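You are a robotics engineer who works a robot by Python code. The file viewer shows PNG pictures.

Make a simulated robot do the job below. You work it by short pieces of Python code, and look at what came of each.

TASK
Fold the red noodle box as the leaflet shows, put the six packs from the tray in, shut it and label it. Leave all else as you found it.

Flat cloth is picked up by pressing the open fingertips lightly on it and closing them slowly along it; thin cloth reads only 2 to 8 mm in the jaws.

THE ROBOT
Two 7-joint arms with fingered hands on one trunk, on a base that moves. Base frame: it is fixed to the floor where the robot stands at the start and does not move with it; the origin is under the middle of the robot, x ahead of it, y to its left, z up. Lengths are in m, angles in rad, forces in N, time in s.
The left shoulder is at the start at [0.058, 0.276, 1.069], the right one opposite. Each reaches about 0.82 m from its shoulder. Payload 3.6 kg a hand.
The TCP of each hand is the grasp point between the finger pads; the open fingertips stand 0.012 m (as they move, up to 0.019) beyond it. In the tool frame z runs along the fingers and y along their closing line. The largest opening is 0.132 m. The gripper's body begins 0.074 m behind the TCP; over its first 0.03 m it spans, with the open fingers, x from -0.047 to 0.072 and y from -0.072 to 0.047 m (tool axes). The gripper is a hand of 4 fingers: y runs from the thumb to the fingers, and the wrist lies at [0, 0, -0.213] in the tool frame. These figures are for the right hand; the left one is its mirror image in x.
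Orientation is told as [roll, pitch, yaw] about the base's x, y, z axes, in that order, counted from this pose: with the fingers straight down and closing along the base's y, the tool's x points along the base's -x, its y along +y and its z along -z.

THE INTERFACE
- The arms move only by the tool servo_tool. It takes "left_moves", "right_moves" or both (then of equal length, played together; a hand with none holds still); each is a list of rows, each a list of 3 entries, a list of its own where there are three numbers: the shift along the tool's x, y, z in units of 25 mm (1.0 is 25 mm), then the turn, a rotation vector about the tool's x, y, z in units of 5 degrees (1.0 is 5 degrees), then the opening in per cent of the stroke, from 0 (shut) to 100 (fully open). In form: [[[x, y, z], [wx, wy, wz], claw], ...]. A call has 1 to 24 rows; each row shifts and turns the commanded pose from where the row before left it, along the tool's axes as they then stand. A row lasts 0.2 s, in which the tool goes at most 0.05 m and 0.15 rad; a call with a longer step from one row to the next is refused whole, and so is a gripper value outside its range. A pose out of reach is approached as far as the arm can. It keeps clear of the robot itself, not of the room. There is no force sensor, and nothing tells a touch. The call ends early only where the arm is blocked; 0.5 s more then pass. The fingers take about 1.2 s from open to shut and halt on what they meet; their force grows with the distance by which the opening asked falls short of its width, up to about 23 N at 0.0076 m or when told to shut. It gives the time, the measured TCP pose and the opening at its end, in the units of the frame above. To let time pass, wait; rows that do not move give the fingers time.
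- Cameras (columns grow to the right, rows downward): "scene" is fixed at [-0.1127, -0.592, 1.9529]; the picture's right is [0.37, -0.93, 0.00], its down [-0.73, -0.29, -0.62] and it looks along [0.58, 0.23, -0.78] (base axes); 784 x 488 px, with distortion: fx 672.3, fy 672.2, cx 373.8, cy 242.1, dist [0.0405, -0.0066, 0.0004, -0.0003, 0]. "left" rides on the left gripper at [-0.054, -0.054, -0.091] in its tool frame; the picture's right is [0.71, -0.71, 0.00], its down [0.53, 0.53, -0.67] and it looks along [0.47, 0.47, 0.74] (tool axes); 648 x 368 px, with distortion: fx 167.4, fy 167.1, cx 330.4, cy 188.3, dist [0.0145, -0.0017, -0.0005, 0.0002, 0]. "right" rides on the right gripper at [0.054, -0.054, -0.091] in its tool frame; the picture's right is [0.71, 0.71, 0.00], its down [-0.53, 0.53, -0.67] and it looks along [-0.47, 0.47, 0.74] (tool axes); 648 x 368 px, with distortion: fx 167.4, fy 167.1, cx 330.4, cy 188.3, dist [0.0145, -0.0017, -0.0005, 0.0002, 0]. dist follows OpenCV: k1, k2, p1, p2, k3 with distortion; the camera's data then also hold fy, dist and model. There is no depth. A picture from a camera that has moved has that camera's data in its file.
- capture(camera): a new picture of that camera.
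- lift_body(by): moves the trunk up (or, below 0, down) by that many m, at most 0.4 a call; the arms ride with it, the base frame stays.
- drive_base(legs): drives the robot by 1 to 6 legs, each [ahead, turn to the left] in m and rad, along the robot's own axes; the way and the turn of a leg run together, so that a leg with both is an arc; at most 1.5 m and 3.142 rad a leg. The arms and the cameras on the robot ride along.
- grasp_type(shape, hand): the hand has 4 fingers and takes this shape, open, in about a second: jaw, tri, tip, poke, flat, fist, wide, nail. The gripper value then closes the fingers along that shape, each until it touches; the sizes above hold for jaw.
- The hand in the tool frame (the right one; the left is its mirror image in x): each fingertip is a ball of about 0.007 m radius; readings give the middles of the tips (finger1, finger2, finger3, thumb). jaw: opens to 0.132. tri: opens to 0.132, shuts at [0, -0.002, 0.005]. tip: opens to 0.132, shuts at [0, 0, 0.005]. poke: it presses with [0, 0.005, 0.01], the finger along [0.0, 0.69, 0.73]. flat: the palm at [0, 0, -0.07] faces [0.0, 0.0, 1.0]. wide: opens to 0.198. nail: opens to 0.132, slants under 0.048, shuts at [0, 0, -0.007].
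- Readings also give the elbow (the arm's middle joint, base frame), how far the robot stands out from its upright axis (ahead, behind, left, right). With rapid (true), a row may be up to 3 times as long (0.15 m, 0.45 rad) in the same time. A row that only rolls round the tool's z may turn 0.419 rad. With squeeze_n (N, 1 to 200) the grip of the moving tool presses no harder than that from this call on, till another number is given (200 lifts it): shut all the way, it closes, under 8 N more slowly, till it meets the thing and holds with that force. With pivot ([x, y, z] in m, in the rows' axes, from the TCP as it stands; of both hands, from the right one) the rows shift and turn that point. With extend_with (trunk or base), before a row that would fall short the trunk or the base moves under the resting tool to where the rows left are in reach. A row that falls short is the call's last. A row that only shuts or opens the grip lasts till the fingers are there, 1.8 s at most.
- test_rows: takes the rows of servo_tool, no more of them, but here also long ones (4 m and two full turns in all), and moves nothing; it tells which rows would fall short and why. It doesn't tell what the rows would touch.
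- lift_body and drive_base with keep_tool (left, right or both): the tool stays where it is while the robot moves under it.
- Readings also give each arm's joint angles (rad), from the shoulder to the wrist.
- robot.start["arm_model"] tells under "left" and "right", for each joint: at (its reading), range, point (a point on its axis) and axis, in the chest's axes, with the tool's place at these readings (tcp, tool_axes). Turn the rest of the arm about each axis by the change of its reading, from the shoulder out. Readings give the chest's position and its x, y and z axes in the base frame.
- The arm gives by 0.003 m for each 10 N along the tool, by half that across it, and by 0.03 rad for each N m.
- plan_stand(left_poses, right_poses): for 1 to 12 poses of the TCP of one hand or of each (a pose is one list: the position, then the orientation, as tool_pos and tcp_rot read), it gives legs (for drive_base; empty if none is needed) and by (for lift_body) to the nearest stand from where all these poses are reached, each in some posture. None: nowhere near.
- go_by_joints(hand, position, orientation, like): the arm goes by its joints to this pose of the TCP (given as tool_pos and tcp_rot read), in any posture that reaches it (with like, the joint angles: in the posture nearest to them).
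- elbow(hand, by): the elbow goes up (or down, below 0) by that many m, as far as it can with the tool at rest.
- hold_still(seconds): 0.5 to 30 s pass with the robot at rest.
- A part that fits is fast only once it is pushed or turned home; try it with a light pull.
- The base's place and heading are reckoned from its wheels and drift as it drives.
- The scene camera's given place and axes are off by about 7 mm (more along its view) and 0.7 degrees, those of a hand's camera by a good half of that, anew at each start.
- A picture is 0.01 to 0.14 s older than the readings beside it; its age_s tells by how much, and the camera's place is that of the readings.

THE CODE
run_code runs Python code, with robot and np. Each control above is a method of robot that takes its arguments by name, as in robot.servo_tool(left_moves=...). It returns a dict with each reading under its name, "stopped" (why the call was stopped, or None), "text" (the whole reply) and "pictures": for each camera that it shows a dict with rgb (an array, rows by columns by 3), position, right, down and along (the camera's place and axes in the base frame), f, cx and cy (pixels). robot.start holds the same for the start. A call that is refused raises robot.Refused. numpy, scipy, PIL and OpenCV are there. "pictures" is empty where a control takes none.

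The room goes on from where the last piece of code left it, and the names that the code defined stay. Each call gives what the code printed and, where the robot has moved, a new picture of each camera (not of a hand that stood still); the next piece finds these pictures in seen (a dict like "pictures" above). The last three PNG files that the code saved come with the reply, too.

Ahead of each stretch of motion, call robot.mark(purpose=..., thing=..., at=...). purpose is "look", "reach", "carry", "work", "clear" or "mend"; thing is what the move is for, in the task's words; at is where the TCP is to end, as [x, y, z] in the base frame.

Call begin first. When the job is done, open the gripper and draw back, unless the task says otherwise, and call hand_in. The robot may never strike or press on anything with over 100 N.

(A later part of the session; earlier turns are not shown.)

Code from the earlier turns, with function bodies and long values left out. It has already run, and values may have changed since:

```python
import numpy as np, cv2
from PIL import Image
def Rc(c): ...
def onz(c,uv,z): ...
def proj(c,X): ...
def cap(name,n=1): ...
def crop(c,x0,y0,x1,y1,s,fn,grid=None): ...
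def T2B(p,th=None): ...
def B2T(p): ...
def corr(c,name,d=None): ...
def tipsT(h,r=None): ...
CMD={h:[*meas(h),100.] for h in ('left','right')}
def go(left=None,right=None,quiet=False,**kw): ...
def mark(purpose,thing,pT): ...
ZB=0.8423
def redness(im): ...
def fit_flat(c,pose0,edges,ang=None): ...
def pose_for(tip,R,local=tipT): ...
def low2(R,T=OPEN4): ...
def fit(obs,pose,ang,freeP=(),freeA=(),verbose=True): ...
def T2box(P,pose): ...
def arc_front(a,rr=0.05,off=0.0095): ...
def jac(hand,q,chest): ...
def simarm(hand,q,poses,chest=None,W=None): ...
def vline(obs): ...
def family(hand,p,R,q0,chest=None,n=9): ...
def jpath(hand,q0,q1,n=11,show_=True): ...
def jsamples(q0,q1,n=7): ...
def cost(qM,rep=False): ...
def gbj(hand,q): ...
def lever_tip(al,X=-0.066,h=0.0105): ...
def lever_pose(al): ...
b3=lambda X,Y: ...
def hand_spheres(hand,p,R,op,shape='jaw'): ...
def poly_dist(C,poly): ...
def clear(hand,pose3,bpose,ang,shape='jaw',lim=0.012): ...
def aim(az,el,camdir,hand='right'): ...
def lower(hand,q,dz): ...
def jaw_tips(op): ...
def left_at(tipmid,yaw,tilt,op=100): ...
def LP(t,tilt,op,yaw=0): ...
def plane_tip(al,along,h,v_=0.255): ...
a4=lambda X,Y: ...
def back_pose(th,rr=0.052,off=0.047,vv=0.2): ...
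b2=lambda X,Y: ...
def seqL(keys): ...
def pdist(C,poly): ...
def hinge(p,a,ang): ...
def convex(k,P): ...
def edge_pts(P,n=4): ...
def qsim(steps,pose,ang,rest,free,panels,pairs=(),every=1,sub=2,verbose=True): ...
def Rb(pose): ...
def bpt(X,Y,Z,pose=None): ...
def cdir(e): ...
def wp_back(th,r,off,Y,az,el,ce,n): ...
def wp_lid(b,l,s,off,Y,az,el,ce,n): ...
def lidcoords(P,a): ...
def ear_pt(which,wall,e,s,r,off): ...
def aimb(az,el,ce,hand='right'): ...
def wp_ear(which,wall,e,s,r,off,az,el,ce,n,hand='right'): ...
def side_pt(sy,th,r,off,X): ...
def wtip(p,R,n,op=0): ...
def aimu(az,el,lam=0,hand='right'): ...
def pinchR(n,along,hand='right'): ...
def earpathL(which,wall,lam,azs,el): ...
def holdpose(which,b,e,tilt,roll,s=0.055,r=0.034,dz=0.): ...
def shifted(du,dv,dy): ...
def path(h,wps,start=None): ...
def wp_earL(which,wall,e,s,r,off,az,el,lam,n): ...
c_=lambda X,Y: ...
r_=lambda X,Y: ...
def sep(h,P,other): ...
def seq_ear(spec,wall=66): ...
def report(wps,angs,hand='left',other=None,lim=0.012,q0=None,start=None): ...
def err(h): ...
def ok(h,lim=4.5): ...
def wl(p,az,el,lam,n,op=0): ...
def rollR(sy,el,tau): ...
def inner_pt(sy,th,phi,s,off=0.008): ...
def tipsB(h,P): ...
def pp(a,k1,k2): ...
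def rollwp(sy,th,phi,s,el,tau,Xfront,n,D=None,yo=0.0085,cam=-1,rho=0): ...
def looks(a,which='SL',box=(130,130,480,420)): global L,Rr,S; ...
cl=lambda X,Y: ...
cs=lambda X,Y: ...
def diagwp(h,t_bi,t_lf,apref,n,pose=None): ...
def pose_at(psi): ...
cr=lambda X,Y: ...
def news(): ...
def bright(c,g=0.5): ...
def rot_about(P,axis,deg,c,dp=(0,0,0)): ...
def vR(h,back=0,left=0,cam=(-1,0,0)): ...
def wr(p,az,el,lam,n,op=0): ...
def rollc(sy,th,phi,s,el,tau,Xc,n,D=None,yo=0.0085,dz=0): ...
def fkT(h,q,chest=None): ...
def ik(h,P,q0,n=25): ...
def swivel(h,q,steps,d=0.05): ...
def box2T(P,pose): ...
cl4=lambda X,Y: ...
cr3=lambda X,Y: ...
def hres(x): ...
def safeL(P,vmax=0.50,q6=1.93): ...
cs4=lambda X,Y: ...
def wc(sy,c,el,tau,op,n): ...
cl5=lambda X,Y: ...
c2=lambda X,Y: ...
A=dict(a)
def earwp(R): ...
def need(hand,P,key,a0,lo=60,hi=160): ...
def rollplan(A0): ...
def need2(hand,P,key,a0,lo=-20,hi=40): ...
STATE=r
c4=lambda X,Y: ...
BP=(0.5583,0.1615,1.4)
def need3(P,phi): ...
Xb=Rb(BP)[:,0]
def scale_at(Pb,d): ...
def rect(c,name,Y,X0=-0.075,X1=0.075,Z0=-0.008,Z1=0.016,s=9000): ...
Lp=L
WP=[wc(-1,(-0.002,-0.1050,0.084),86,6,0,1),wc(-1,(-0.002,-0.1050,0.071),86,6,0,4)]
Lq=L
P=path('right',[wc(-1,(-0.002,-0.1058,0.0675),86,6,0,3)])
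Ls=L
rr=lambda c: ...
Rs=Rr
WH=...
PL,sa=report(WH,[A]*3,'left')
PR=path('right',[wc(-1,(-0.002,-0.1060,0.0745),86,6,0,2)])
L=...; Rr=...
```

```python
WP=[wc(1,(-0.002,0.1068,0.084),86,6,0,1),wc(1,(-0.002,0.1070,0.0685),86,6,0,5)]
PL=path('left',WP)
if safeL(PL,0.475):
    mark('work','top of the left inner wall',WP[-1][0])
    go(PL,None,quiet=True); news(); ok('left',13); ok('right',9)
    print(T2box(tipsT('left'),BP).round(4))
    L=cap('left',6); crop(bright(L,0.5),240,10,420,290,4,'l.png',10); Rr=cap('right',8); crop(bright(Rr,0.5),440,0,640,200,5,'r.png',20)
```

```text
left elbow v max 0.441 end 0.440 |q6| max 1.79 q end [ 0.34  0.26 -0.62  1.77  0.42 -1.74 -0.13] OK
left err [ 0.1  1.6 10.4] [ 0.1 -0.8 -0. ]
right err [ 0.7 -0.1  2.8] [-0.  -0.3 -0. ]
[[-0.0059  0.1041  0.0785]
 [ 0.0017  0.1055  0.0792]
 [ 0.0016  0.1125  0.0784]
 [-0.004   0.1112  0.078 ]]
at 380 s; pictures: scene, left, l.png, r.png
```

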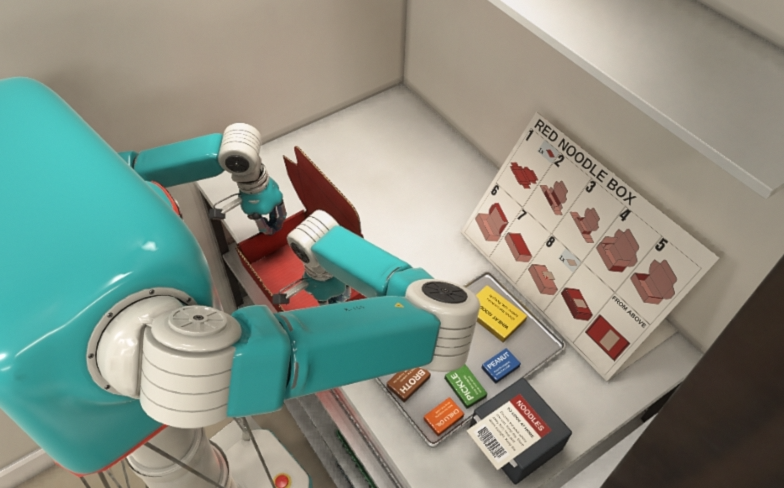

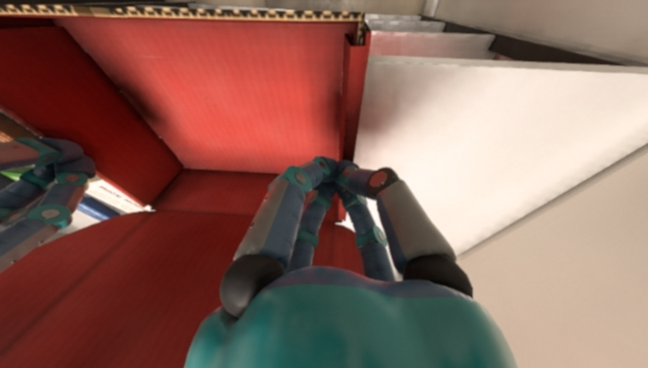

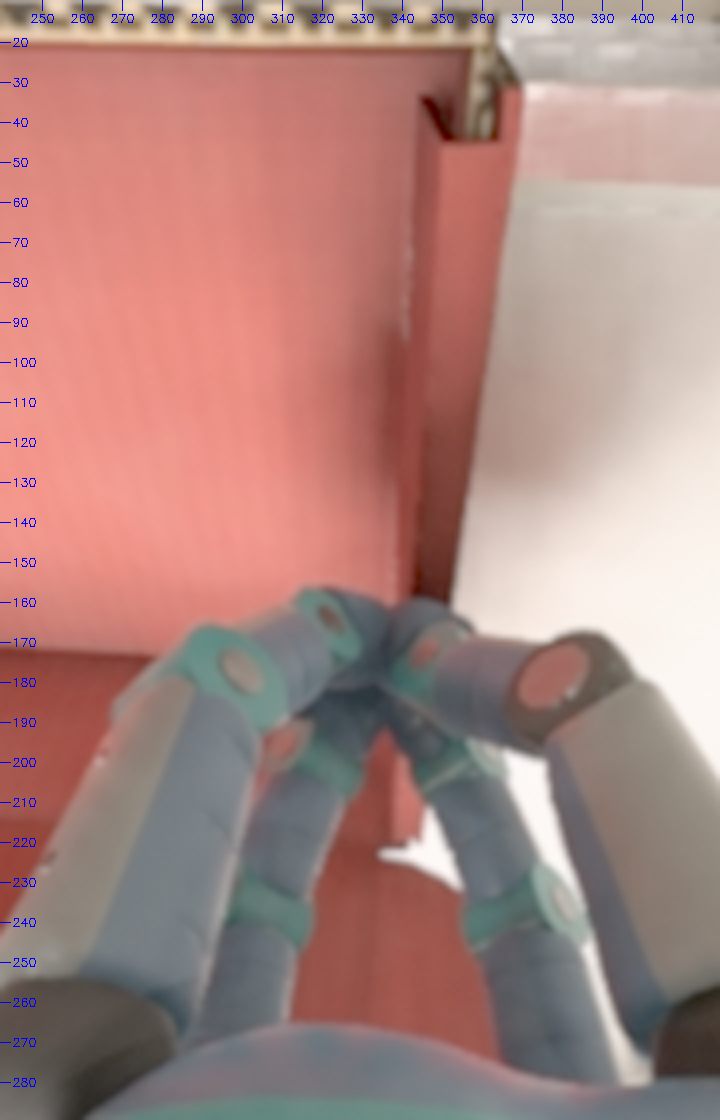

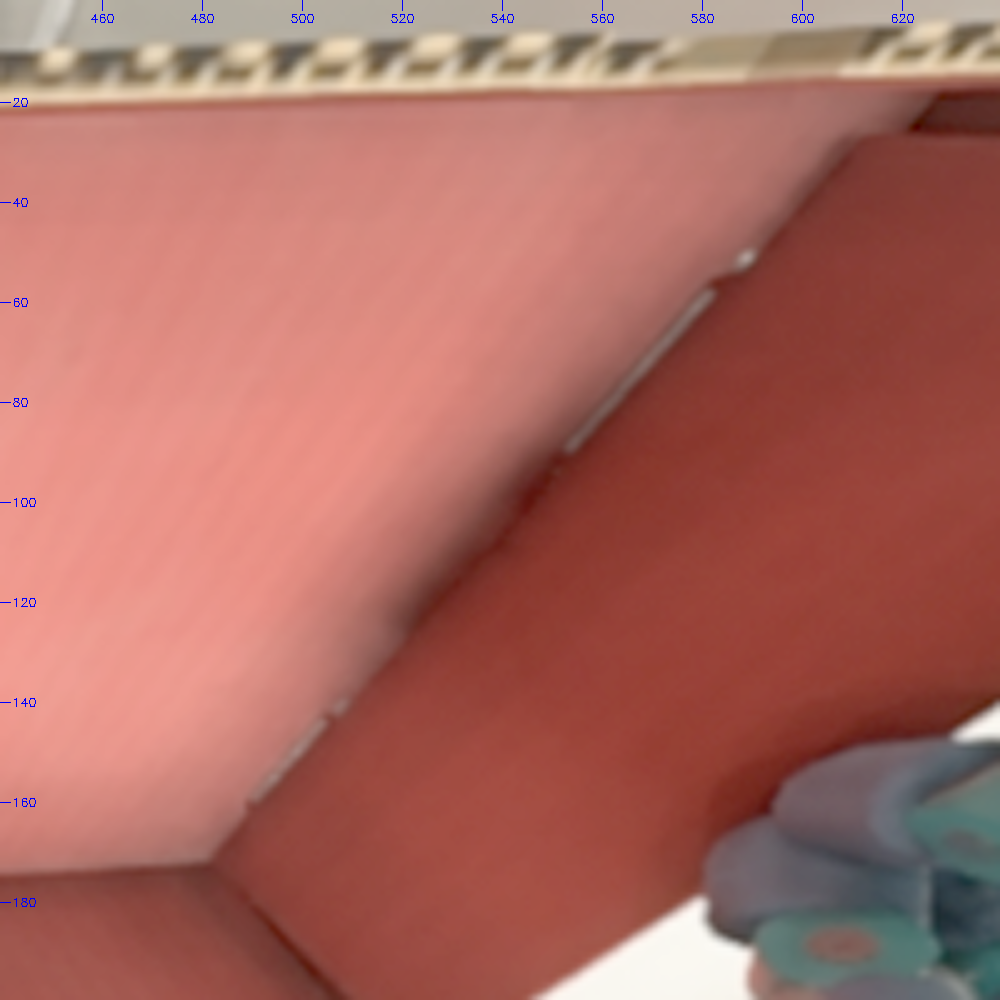

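```python
PL=path('left',[wc(1,(-0.002,0.1072,0.0650),86,6,0,3)])
go(PL,None,quiet=True); news(); ok('left',16); ok('right',9)
print(T2box(tipsT('left'),BP).round(4))
Rr=cap('right',8); crop(bright(Rr,0.5),440,0,640,200,5,'r.png',20)
```

```text
left err [ 0.1  1.3 13.8] [-0.  -1.1  0.1]
right err [-1.3 -1.5  2.9] [-0.1 -0.3 -0.1]
[[-0.0058  0.104   0.0784]
 [ 0.0018  0.1054  0.0791]
 [ 0.0016  0.1124  0.0783]
 [-0.0039  0.1111  0.0779]]
at 381 s; pictures: scene, r.png
```

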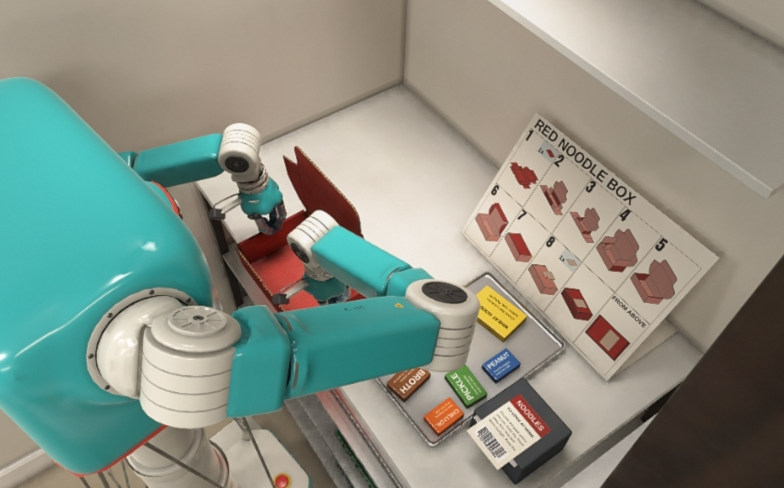

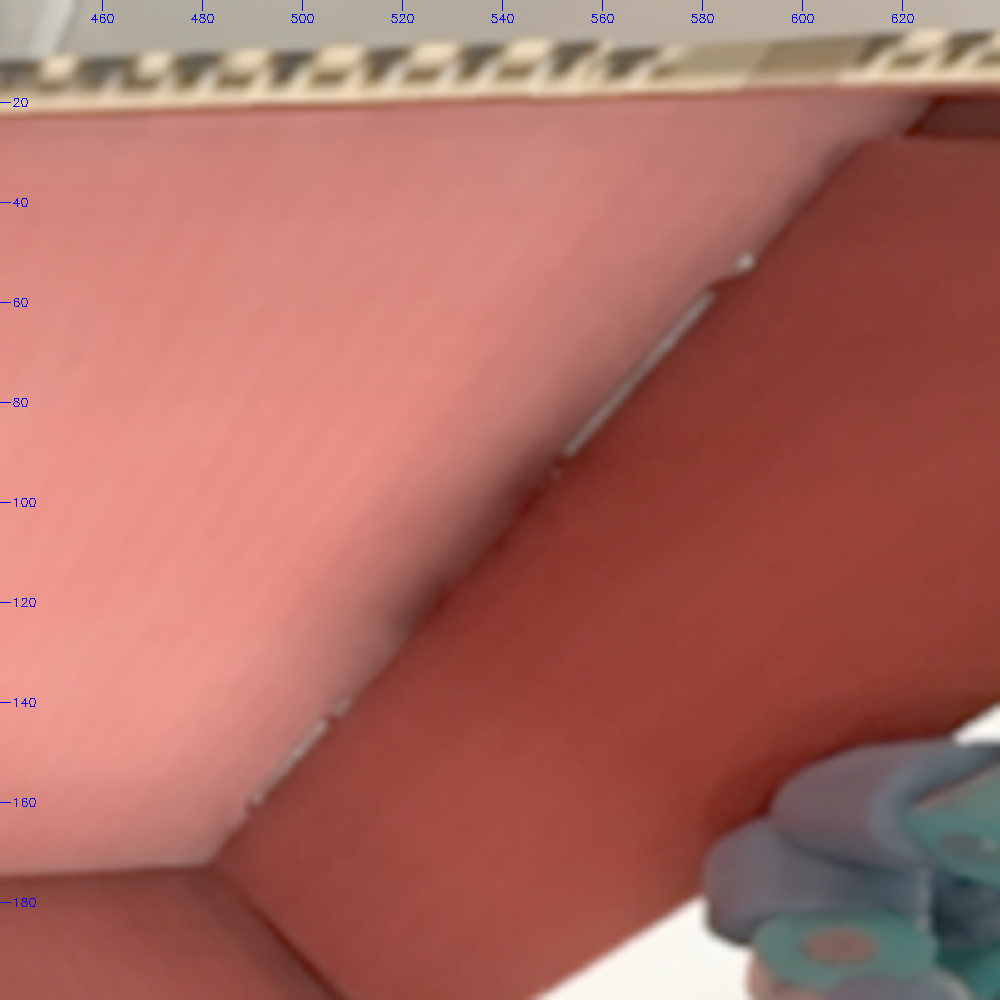

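```python
PL=path('left',[wc(1,(-0.002,0.1072,0.0825),86,6,0,2),wc(1,(-0.002,0.1040,0.0825),86,6,0,2),wc(1,(-0.002,0.1042,0.0685),86,6,0,5)])
go(PL,None,quiet=True); news(); ok('left',16); ok('right',9)
print(T2box(tipsT('left'),BP).round(4))
Rr=cap('right',8); crop(bright(Rr,0.5),440,0,640,200,5,'r.png',20); L=cap('left',6); crop(bright(L,0.5),240,10,420,290,4,'l.png',10)
```

```text
left err [ 0.3 -1.6  4.6] [-0.3 -0.5 -0.2]
right err [-1.  -1.6  2.8] [-0.1 -0.  -0.2]
[[-0.0058  0.098   0.0727]
 [ 0.0019  0.0994  0.0734]
 [ 0.0017  0.1064  0.0725]
 [-0.0038  0.1051  0.0722]]
at 383 s; pictures: scene, left, r.png, l.png
```

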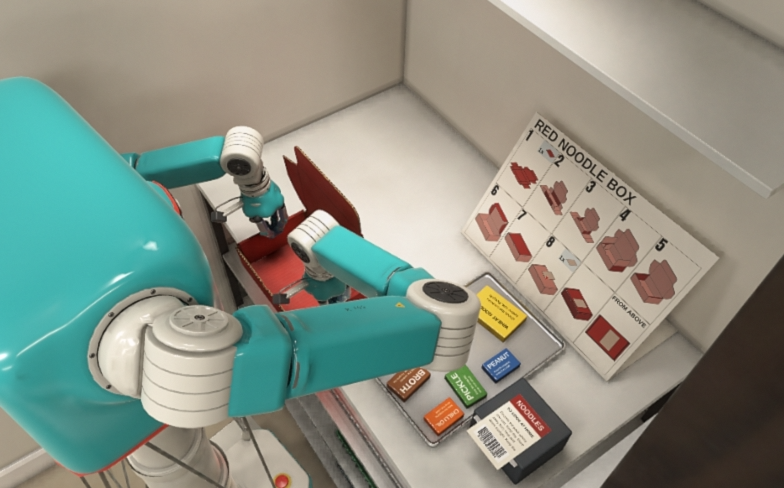

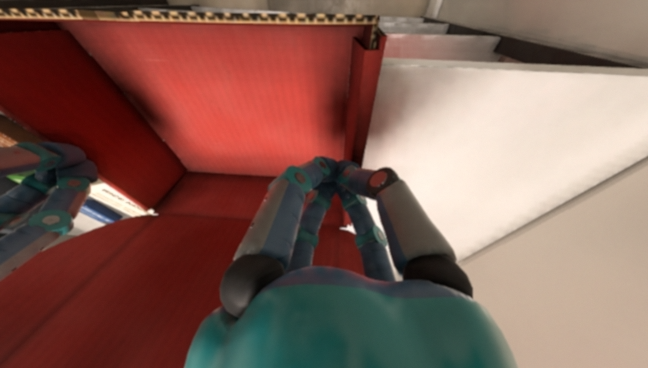

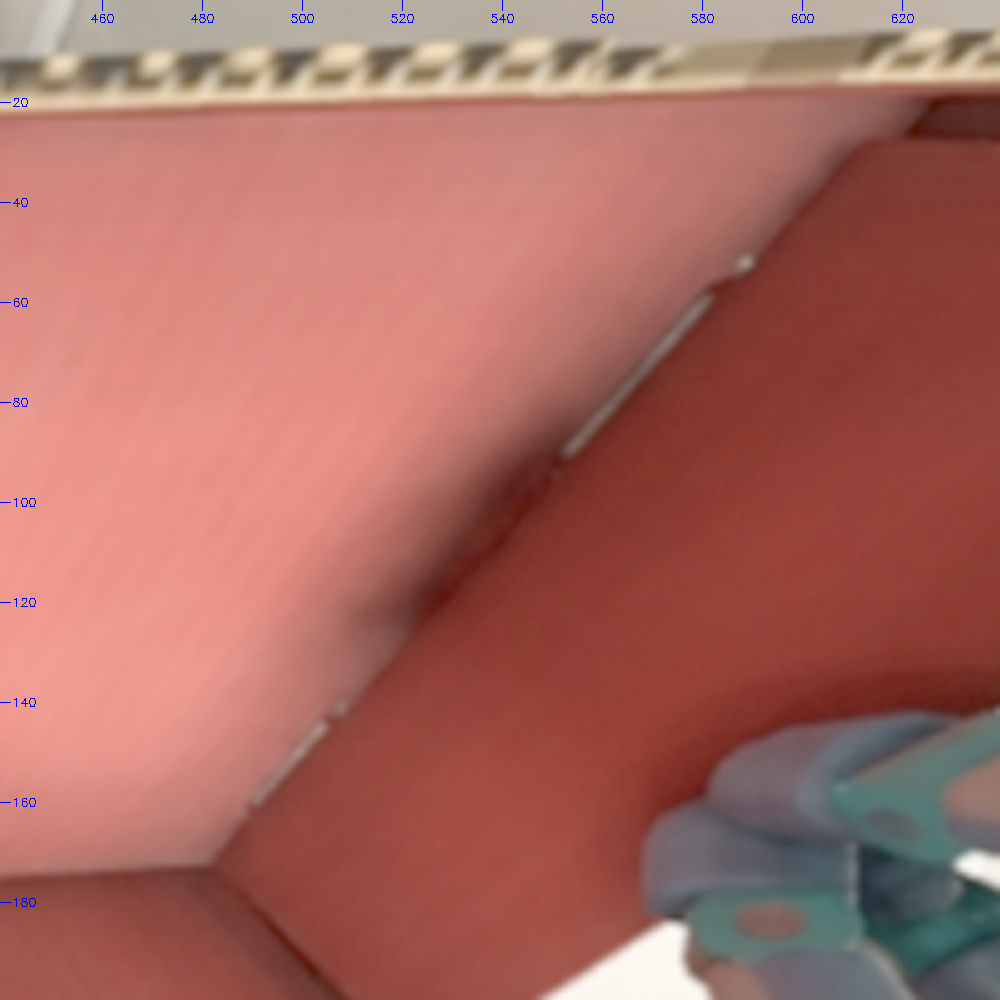

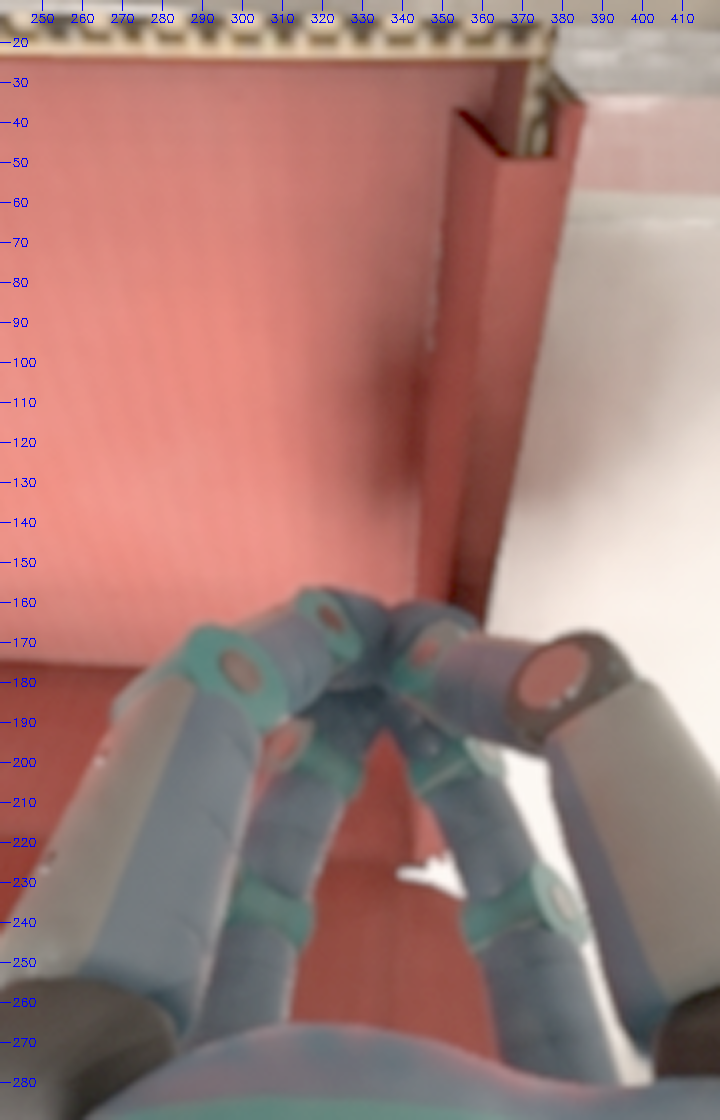

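```python
cc=corr(L,'left'); cr=corr(Rr,'right')
for z in (0.0695,0.071):
    print('L inner',T2box(B2T(onz(cc,[(364,49),(358.5,100),(353,158)],ZB+z)),BP).round(4).tolist())
    print('L outer',T2box(B2T(onz(cc,[(385.5,35),(373,100),(361.5,160)],ZB+z)),BP).round(4).tolist())
print('L foot',T2box(B2T(onz(cc,[(353.5,36),(348.5,80),(343.5,158)],ZB+0.002)),BP).round(4).tolist())
print('ball px',proj(cc,T2B(tipsT('left'))).round(1).tolist())
print('R inner',T2box(B2T(onz(cr,[(312.5,48.5),(316,110)],ZB+0.07)),BP).round(4).tolist(),'outer',T2box(B2T(onz(cr,[(289.5,35),(301,110)],ZB+0.07)),BP).round(4).tolist(),T2box(tipsT('right'),BP).round(4).tolist())
print('ball px',proj(cr,T2B(tipsT('right'))).round(1).tolist())
L=cap('left',10); Rr=cap('right',10)
rq=lambda c,n,Y:cv2.resize(rect(c,n,Y,-0.076,0.076,-0.004,0.012,9000),None,fx=1,fy=2)
Image.fromarray(np.vstack([rq(Rr,'right',0.1085),rq(L,'left',-0.1085)])).save('r.png')
a_=crop(bright(L,0.5),335,5,395,105,8,'t.png',10); b_=crop(bright(Rr,0.5),275,5,335,105,8,'t.png',10); Image.fromarray(np.hstack([a_,b_])).save('l.png')
```

```text
L inner [[-0.0722, 0.1107, 0.0695], [-0.052, 0.111, 0.0695], [-0.0146, 0.112, 0.0695]]
L outer [[-0.0766, 0.1186, 0.0695], [-0.0522, 0.1184, 0.0695], [-0.0133, 0.118, 0.0695]]
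L inner [[-0.0725, 0.1106, 0.071], [-0.0525, 0.1109, 0.071], [-0.0158, 0.1119, 0.071]]
L outer [[-0.0768, 0.1184, 0.071], [-0.0527, 0.1182, 0.071], [-0.0145, 0.1178, 0.071]]
L foot [[-0.0689, 0.1071, 0.002], [-0.0422, 0.1058, 0.002], [0.0382, 0.1066, 0.002]]
ball px [[332.1, 169.6], [333.8, 178.0], [343.2, 177.6], [342.0, 171.7]]
R inner [[-0.0735, -0.1126, 0.07], [-0.0486, -0.1129, 0.07]] outer [[-0.0777, -0.1212, 0.07], [-0.0489, -0.1207, 0.07]] [[-0.0073, -0.1036, 0.0762], [0.0003, -0.1044, 0.0777], [0.001, -0.1129, 0.0773], [-0.006, -0.1112, 0.0771]]
ball px [[333.9, 174.3], [332.8, 183.6], [321.1, 184.5], [323.0, 177.2]]
at 383 s; pictures: r.png, t.png, l.png
```

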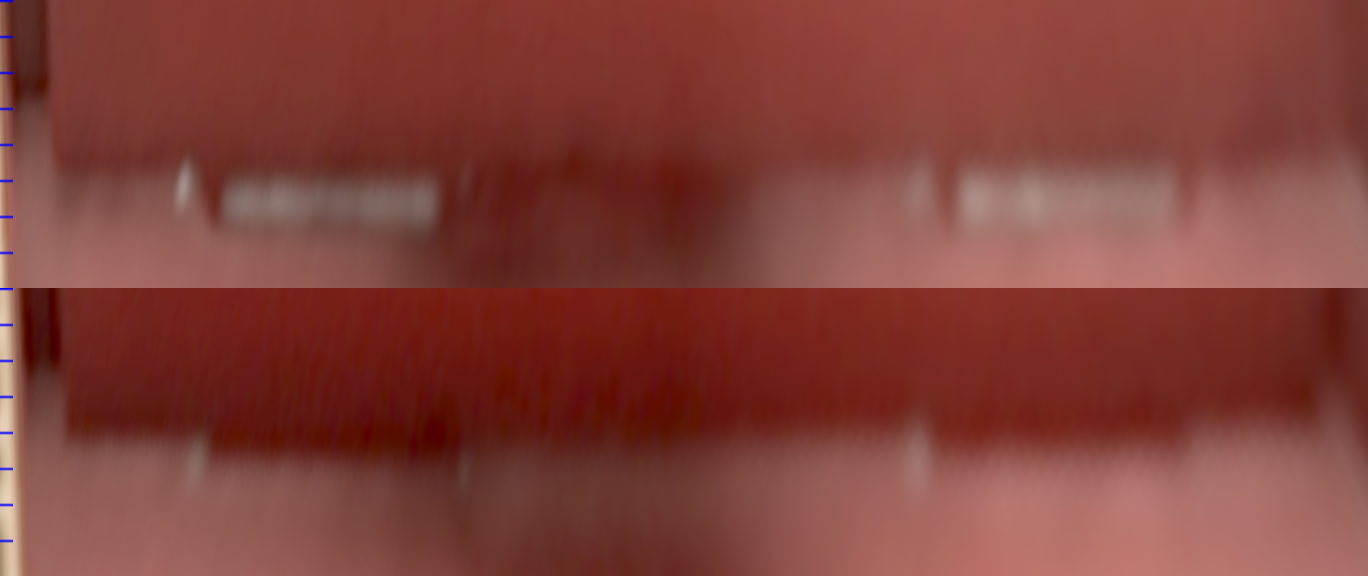

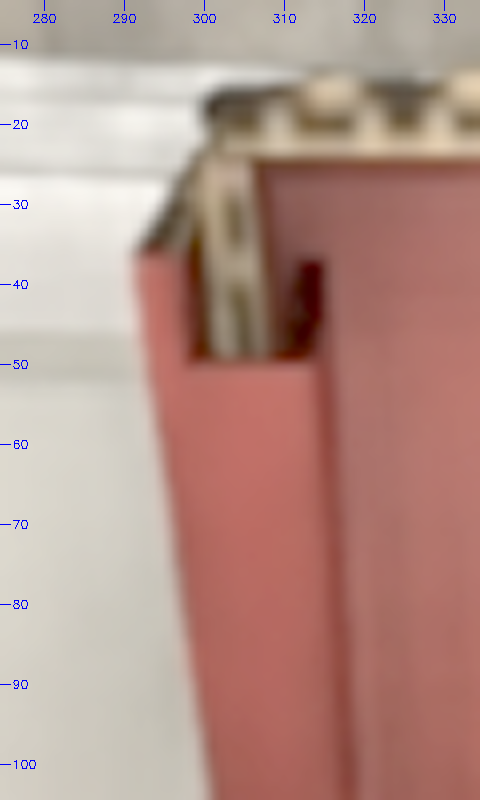

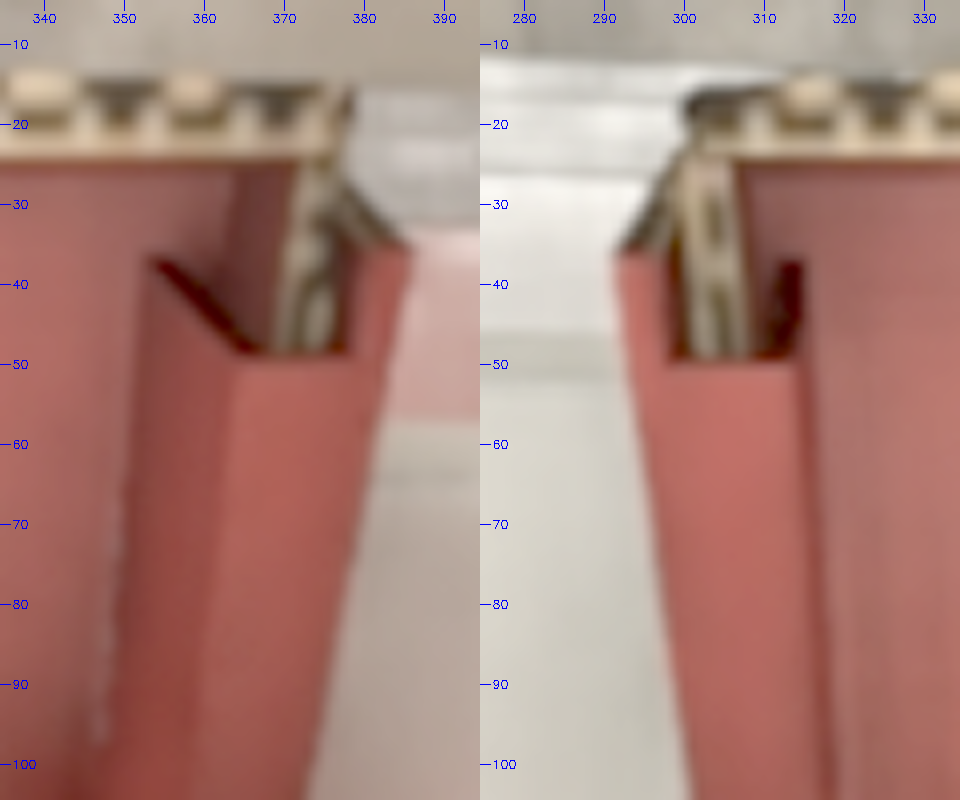

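```python
WI=[wc(1,(-0.003,0.105,0.086),87,6,16,1),wc(1,(-0.006,0.112,0.088),89,7,32,2),wc(1,(-0.010,0.1128,0.027),90,7,32,3),wc(1,(-0.010,0.1135,0.027),90,7,0,3)]
PL=path('left',WI)+[WI[-1][:3]]*2
PL[1]=(PL[1][0],PL[1][1],32)
for p in PL: print(tipsB('left',p).round(3).tolist(),clear('left',p,BP,dict(A,l=10),lim=0.006),sep('left',p,CMD['right']))
if safeL(PL,0.475):
    mark('mend','left inner wall of the box',WI[-1][0])
    go(PL,None,quiet=True); news(); ok('left',8); ok('right',9)
    print(STATE['left_opening'],T2box(tipsT('left'),BP).round(4))
    Rq=Rr; Rr=cap('right',10)
    Image.fromarray(np.vstack([rq(Rq,'right',0.1085),rq(Rr,'right',0.1085)])).save('r.png')
```

```text
[[-0.015, 0.093, 0.085], [0.009, 0.093, 0.088], [0.009, 0.117, 0.087], [-0.015, 0.117, 0.084]] {} 0.128
[[-0.024, 0.089, 0.085], [0.015, 0.089, 0.09], [0.015, 0.128, 0.089], [-0.024, 0.128, 0.084]] {} 0.128
[[-0.026, 0.092, 0.086], [0.014, 0.092, 0.091], [0.014, 0.132, 0.09], [-0.026, 0.132, 0.085]] {} 0.128
[[-0.027, 0.092, 0.065], [0.012, 0.092, 0.07], [0.012, 0.132, 0.07], [-0.027, 0.132, 0.065]] {} 0.126
[[-0.028, 0.093, 0.045], [0.011, 0.093, 0.05], [0.011, 0.132, 0.05], [-0.028, 0.132, 0.045]] {} 0.127
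[[-0.03, 0.093, 0.025], [0.01, 0.093, 0.029], [0.01, 0.133, 0.029], [-0.03, 0.133, 0.025]] {} 0.129
[[-0.025, 0.098, 0.025], [0.005, 0.098, 0.029], [0.005, 0.128, 0.029], [-0.025, 0.128, 0.025]] {'oL': 'f4 3', 'iL': 'f1 3'} 0.129
[[-0.02, 0.103, 0.026], [-0.0, 0.103, 0.028], [-0.0, 0.123, 0.028], [-0.02, 0.123, 0.026]] {'efL': 'f1 1', 'ebL': 'f2 2', 'oL': 'f3 -1', 'iL': 'f2 -2'} 0.13
[[-0.015, 0.109, 0.026], [-0.005, 0.109, 0.028], [-0.005, 0.118, 0.028], [-0.015, 0.118, 0.026]] {'efL': 'f1 -4', 'ebL': 'f2 2', 'oL': 'f4 -6', 'iL': 'f2 -8'} 0.13
[[-0.015, 0.109, 0.026], [-0.005, 0.109, 0.028], [-0.005, 0.118, 0.028], [-0.015, 0.118, 0.026]] {'efL': 'f1 -4', 'ebL': 'f2 2', 'oL': 'f4 -6', 'iL': 'f2 -8'} 0.13
[[-0.015, 0.109, 0.026], [-0.005, 0.109, 0.028], [-0.005, 0.118, 0.028], [-0.015, 0.118, 0.026]] {'efL': 'f1 -4', 'ebL': 'f2 2', 'oL': 'f4 -6', 'iL': 'f2 -8'} 0.13
left elbow v max 0.442 end 0.438 |q6| max 1.82 q end [ 0.31  0.27 -0.69  1.69  0.33 -1.64 -0.12] OK
left err [-0.2  1.7  0.3] [-0.1 -0.3  0.3]
right err [ 0.5 -1.4  2.7] [-0.2 -0.1 -0.2]
0.0245 [[-0.0191  0.1071  0.0306]
 [-0.0035  0.1073  0.0312]
 [-0.0007  0.1248  0.0313]
 [-0.0194  0.1244  0.0297]]
at 386 s; pictures: scene, left, r.png
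```

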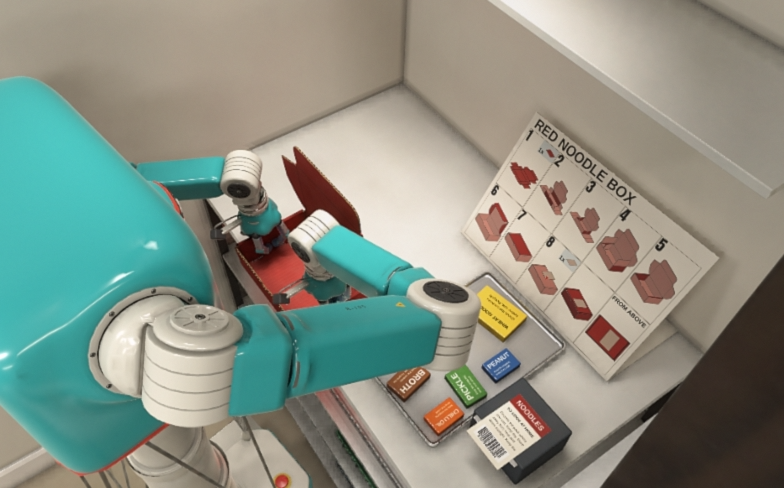

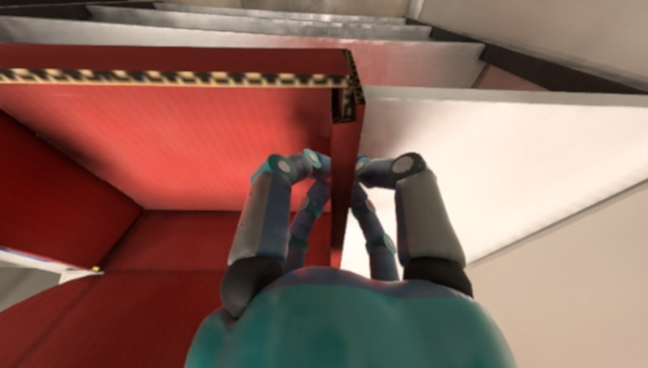

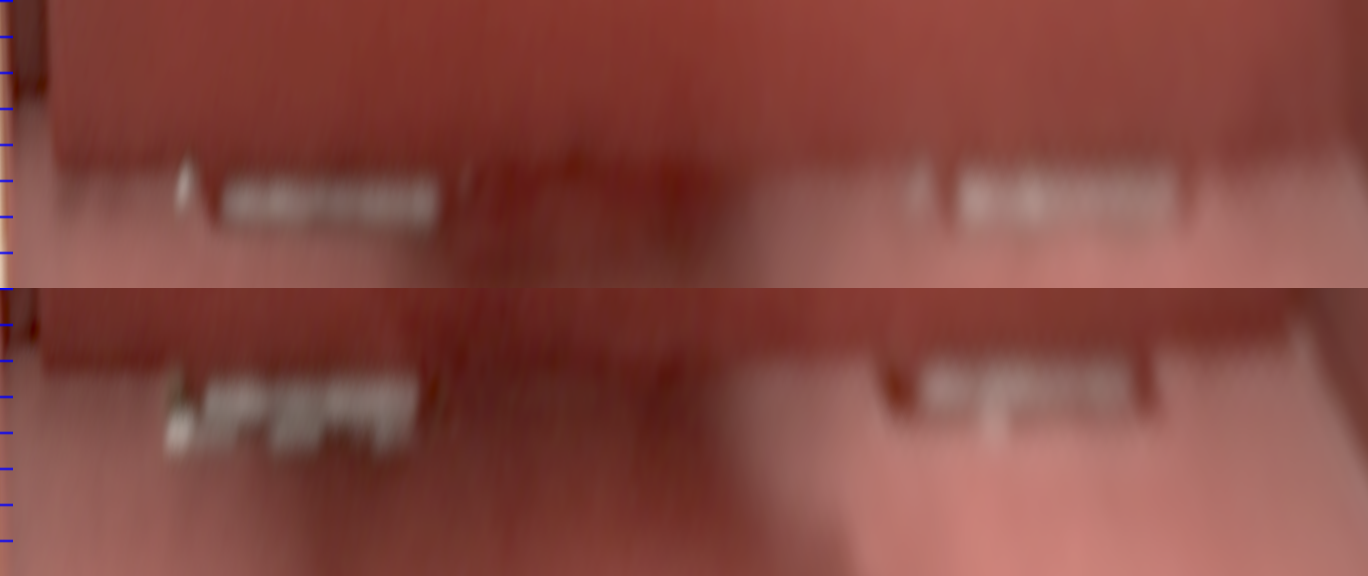

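```python
tt=tipsT('left'); c=tt.mean(0)
PL=path('left',[rot_about(CMD['left'],Xb,8,c,(0,0.001,-0.011))+(0,5)])
if safeL(PL,0.475):
    mark('work','left inner wall of the box',PL[-1][0])
    go(PL,None,quiet=True); news(); ok('left',12); ok('right',9)
    print(STATE['left_opening'],T2box(tipsT('left'),BP).round(4))
    Rw=Rr; Rr=cap('right',10)
    Image.fromarray(np.vstack([rq(Rq,'right',0.1085),rq(Rw,'right',0.1085),rq(Rr,'right',0.1085)])).save('r.png')
```

```text
left elbow v max 0.437 end 0.427 |q6| max 1.69 q end [ 0.35  0.23 -0.77  1.62  0.22 -1.69 -0.07] OK
left err [ 1.5 -0.4  8.8] [-1.1 -0.6  0.4]
right err [ 0.2 -1.2  2.7] [-0.1 -0.2 -0.2]
0.0253 [[-0.0173  0.1061  0.0266]
 [-0.0017  0.106   0.0287]
 [ 0.0011  0.1236  0.0296]
 [-0.0186  0.1249  0.0275]]
at 388 s; pictures: scene, left, r.png
```

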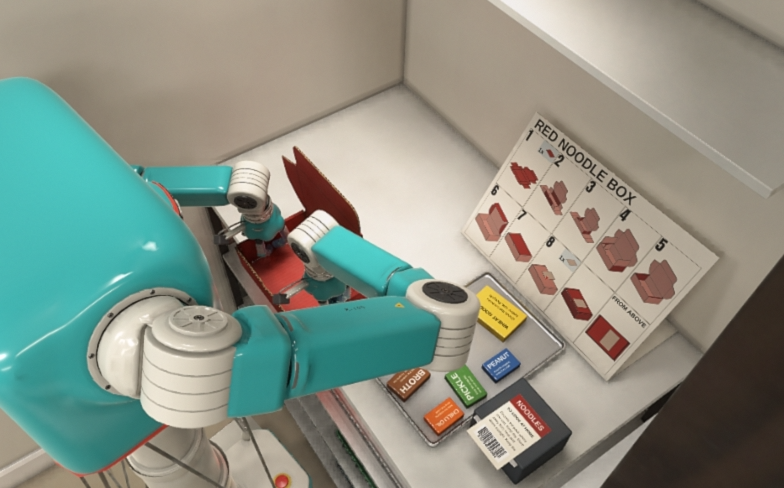

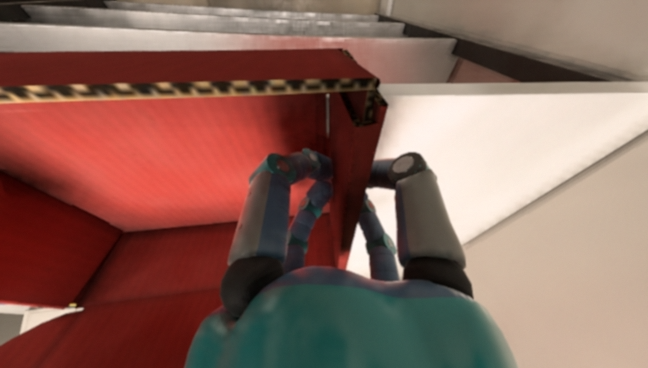

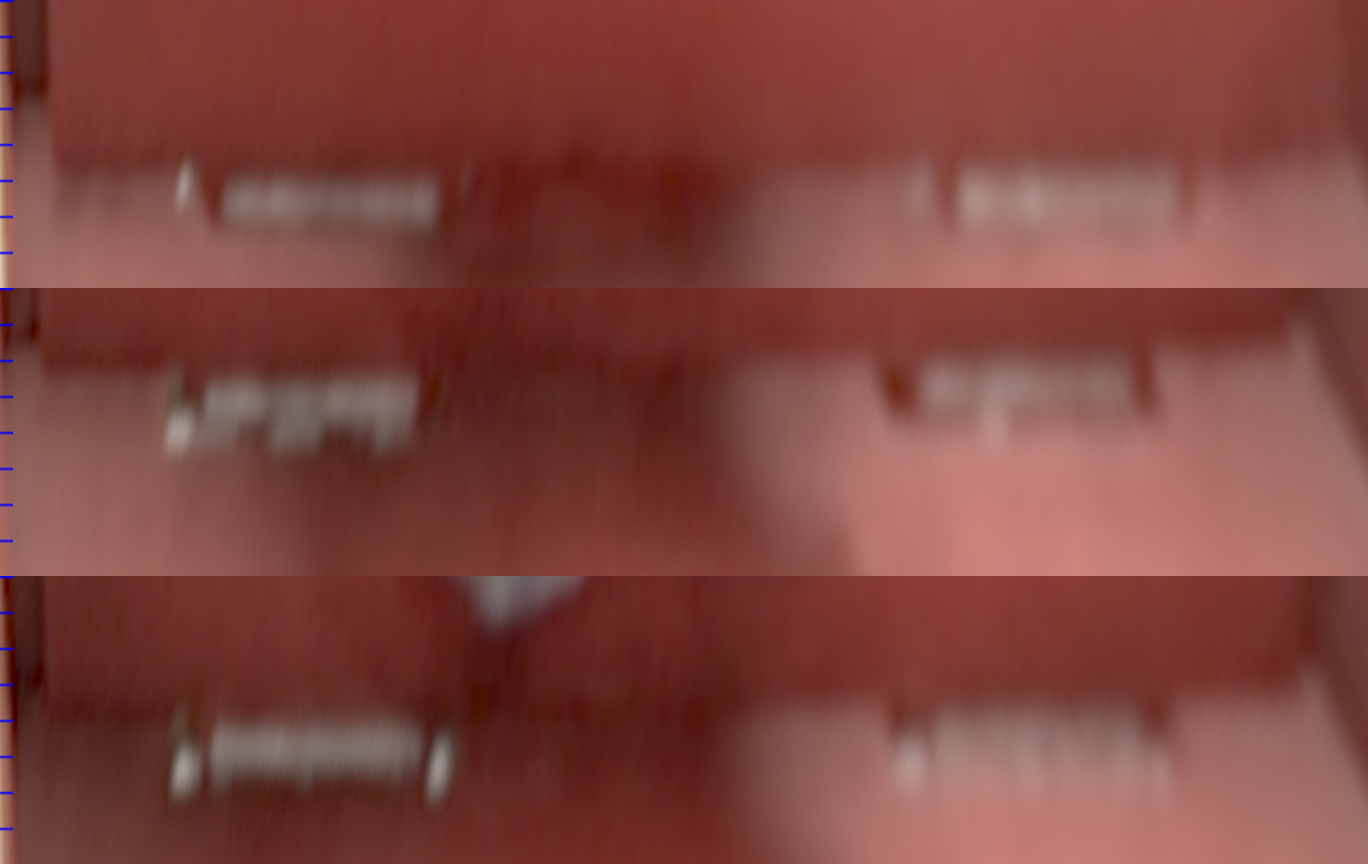

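```python
pL,RL,_=CMD['left']
PL=path('left',[(pL+[0,0,-0.001],RL,0,3),(pL+[0,0,-0.0035],RL,0,3)])
print(tipsB('left',PL[-1]).round(4))
go(PL,None,quiet=True,squeeze_n=5); news(); ok('left',12); ok('right',9)
print(STATE['left_opening'],T2box(tipsT('left'),BP).round(4))
Rw=Rr; Rr=cap('right',10)
Image.fromarray(np.vstack([rq(Rq,'right',0.1085),rq(Rw,'right',0.1085),rq(Rr,'right',0.1085)])).save('r.png')
```

```text
[[-0.0149  0.1102  0.0109]
 [-0.0051  0.11    0.0121]
 [-0.0051  0.1199  0.0135]
 [-0.0149  0.12    0.0123]]
left err [-0.1  0.8  3.5] [-0.3 -0.4  0.1]
right err [ 0.3 -1.1  2.7] [-0.1 -0.1 -0.1]
0.0251 [[-0.0196  0.1067  0.0163]
 [-0.0023  0.1065  0.0181]
 [-0.0005  0.127   0.0203]
 [-0.0212  0.1269  0.0178]]
at 389 s; pictures: scene, left, r.png
```

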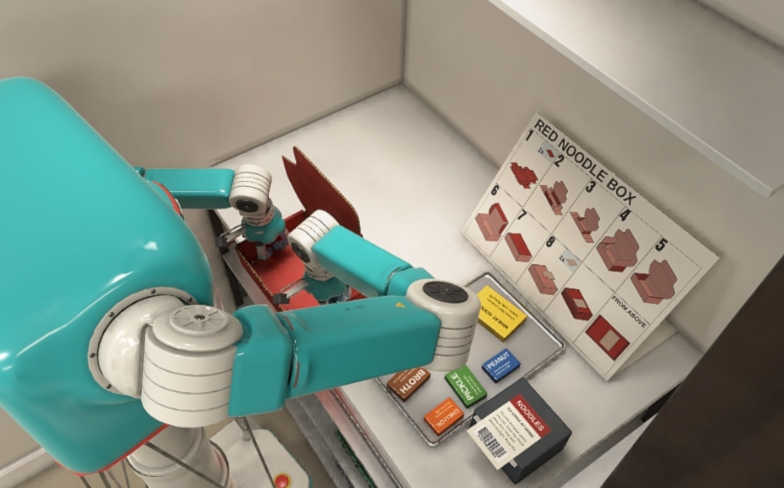

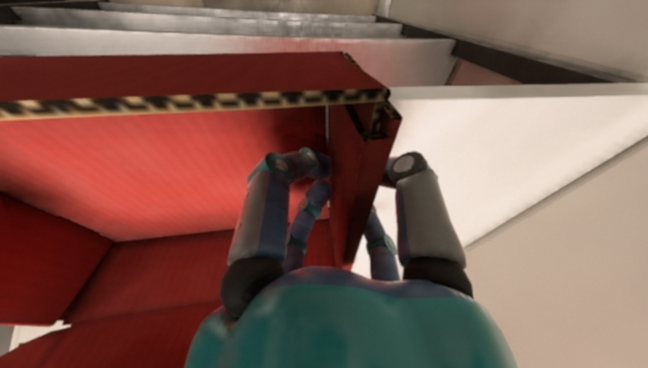

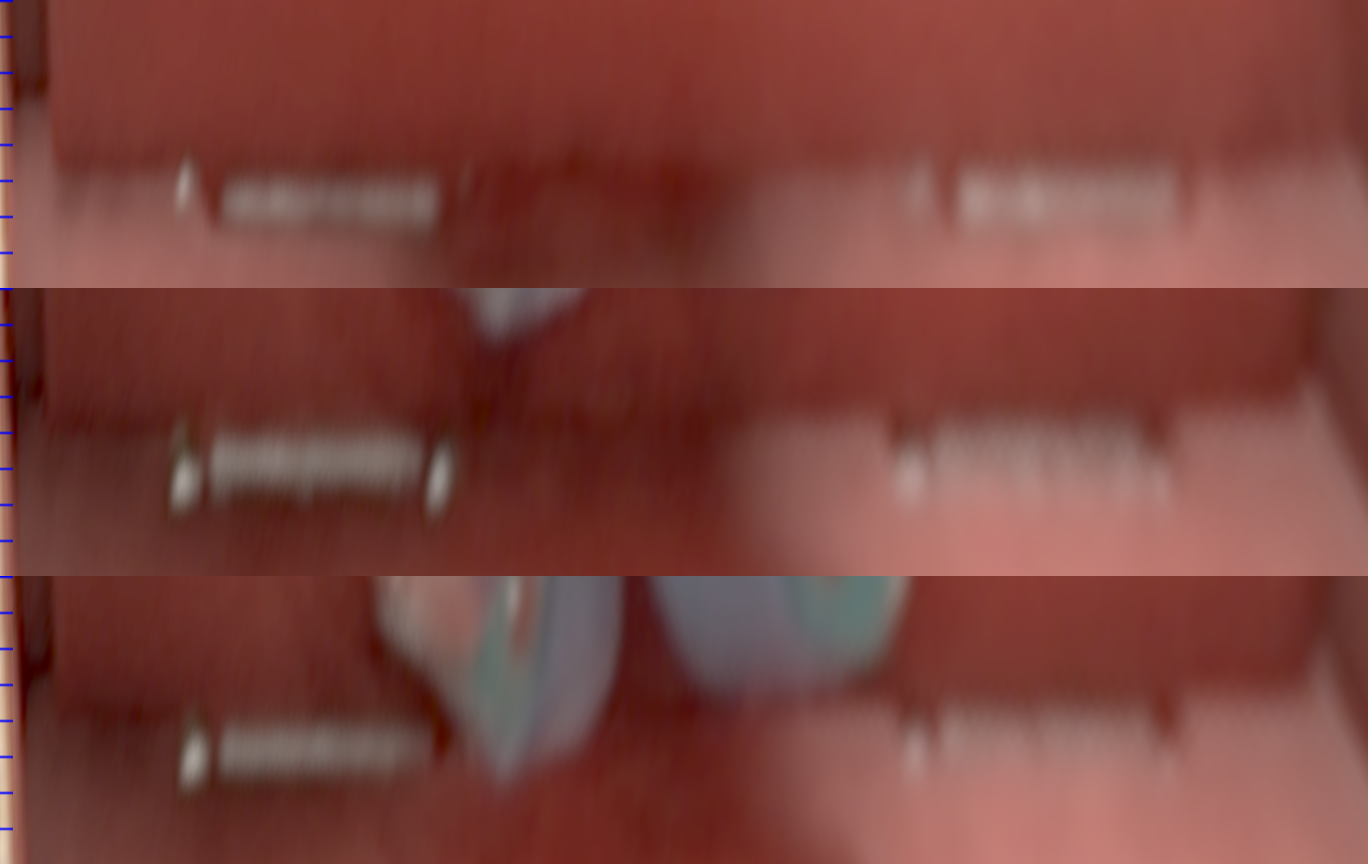

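```python
pL,RL,_=CMD['left']
WJ=[(pL+[0,0,0.001],RL,30,1),(pL+[0,0.001,0.003],RL,30,2),wc(1,(-0.008,0.115,0.056),92,7,30,2),wc(1,(-0.004,0.112,0.090),88,6,14,2),wc(1,(-0.002,0.1078,0.090),86,6,0,2)]
PL=path('left',WJ); PL+=[PL[-1]]
for p in PL: print(tipsB('left',p).round(3).tolist(),clear('left',p,BP,dict(A,l=10),lim=0.006))
if safeL(PL,0.475):
    mark('reach','top of the left inner wall',WJ[-1][0])
    go(PL,None,quiet=True,squeeze_n=200); news(); ok('left'); ok('right',9)
    print(STATE['left_opening'],T2box(tipsT('left'),BP).round(4))
    Rw=Rr; Rr=cap('right',10); L=cap('left',6)
    Image.fromarray(np.vstack([rq(Rq,'right',0.1085),rq(Rw,'right',0.1085),rq(Rr,'right',0.1085)])).save('r.png'); crop(bright(L,0.5),280,10,420,230,5,'l.png',10)
```

```text
[[-0.029, 0.097, 0.008], [0.009, 0.096, 0.013], [0.009, 0.133, 0.018], [-0.029, 0.134, 0.014]] {'base': 'f1 -0', 'iL': 'f1 4', 'table': 'f1 3'}
[[-0.029, 0.097, 0.009], [0.009, 0.096, 0.014], [0.009, 0.134, 0.019], [-0.029, 0.135, 0.015]] {'base': 'f1 1', 'iL': 'f1 4', 'table': 'f1 4'}
[[-0.029, 0.098, 0.01], [0.009, 0.097, 0.015], [0.009, 0.134, 0.02], [-0.029, 0.135, 0.016]] {'base': 'f1 2', 'iL': 'f1 3', 'table': 'f1 5'}
[[-0.028, 0.097, 0.032], [0.01, 0.096, 0.036], [0.01, 0.134, 0.04], [-0.028, 0.135, 0.035]] {'iL': 'f1 4'}
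[[-0.027, 0.096, 0.053], [0.011, 0.096, 0.058], [0.011, 0.134, 0.059], [-0.027, 0.134, 0.054]] {'iL': 'f1 5'}
[[-0.021, 0.098, 0.071], [0.009, 0.098, 0.075], [0.009, 0.129, 0.075], [-0.021, 0.129, 0.071]] {'oL': 'f4 5', 'iL': 'f1 3'}
[[-0.015, 0.1, 0.089], [0.007, 0.101, 0.092], [0.007, 0.124, 0.091], [-0.015, 0.123, 0.088]] {}
[[-0.011, 0.102, 0.09], [0.005, 0.102, 0.091], [0.005, 0.118, 0.09], [-0.011, 0.118, 0.089]] {}
[[-0.007, 0.103, 0.09], [0.003, 0.103, 0.091], [0.003, 0.113, 0.09], [-0.007, 0.113, 0.089]] {}
[[-0.007, 0.103, 0.09], [0.003, 0.103, 0.091], [0.003, 0.113, 0.09], [-0.007, 0.113, 0.089]] {}
left elbow v max 0.440 end 0.439 |q6| max 1.83 q end [ 0.36  0.26 -0.59  1.82  0.44 -1.8  -0.12] OK
left err [-0.7  2.   1.1] [ 0.1 -0.   0.2]
right err [ 0.4 -1.1  2.7] [-0.1 -0.1 -0.1]
0.0037 [[-0.0104  0.1023  0.0907]
 [ 0.0033  0.104   0.0914]
 [ 0.004   0.1162  0.0907]
 [-0.0084  0.115   0.0904]]
at 392 s; pictures: scene, left, r.png, l.png
```

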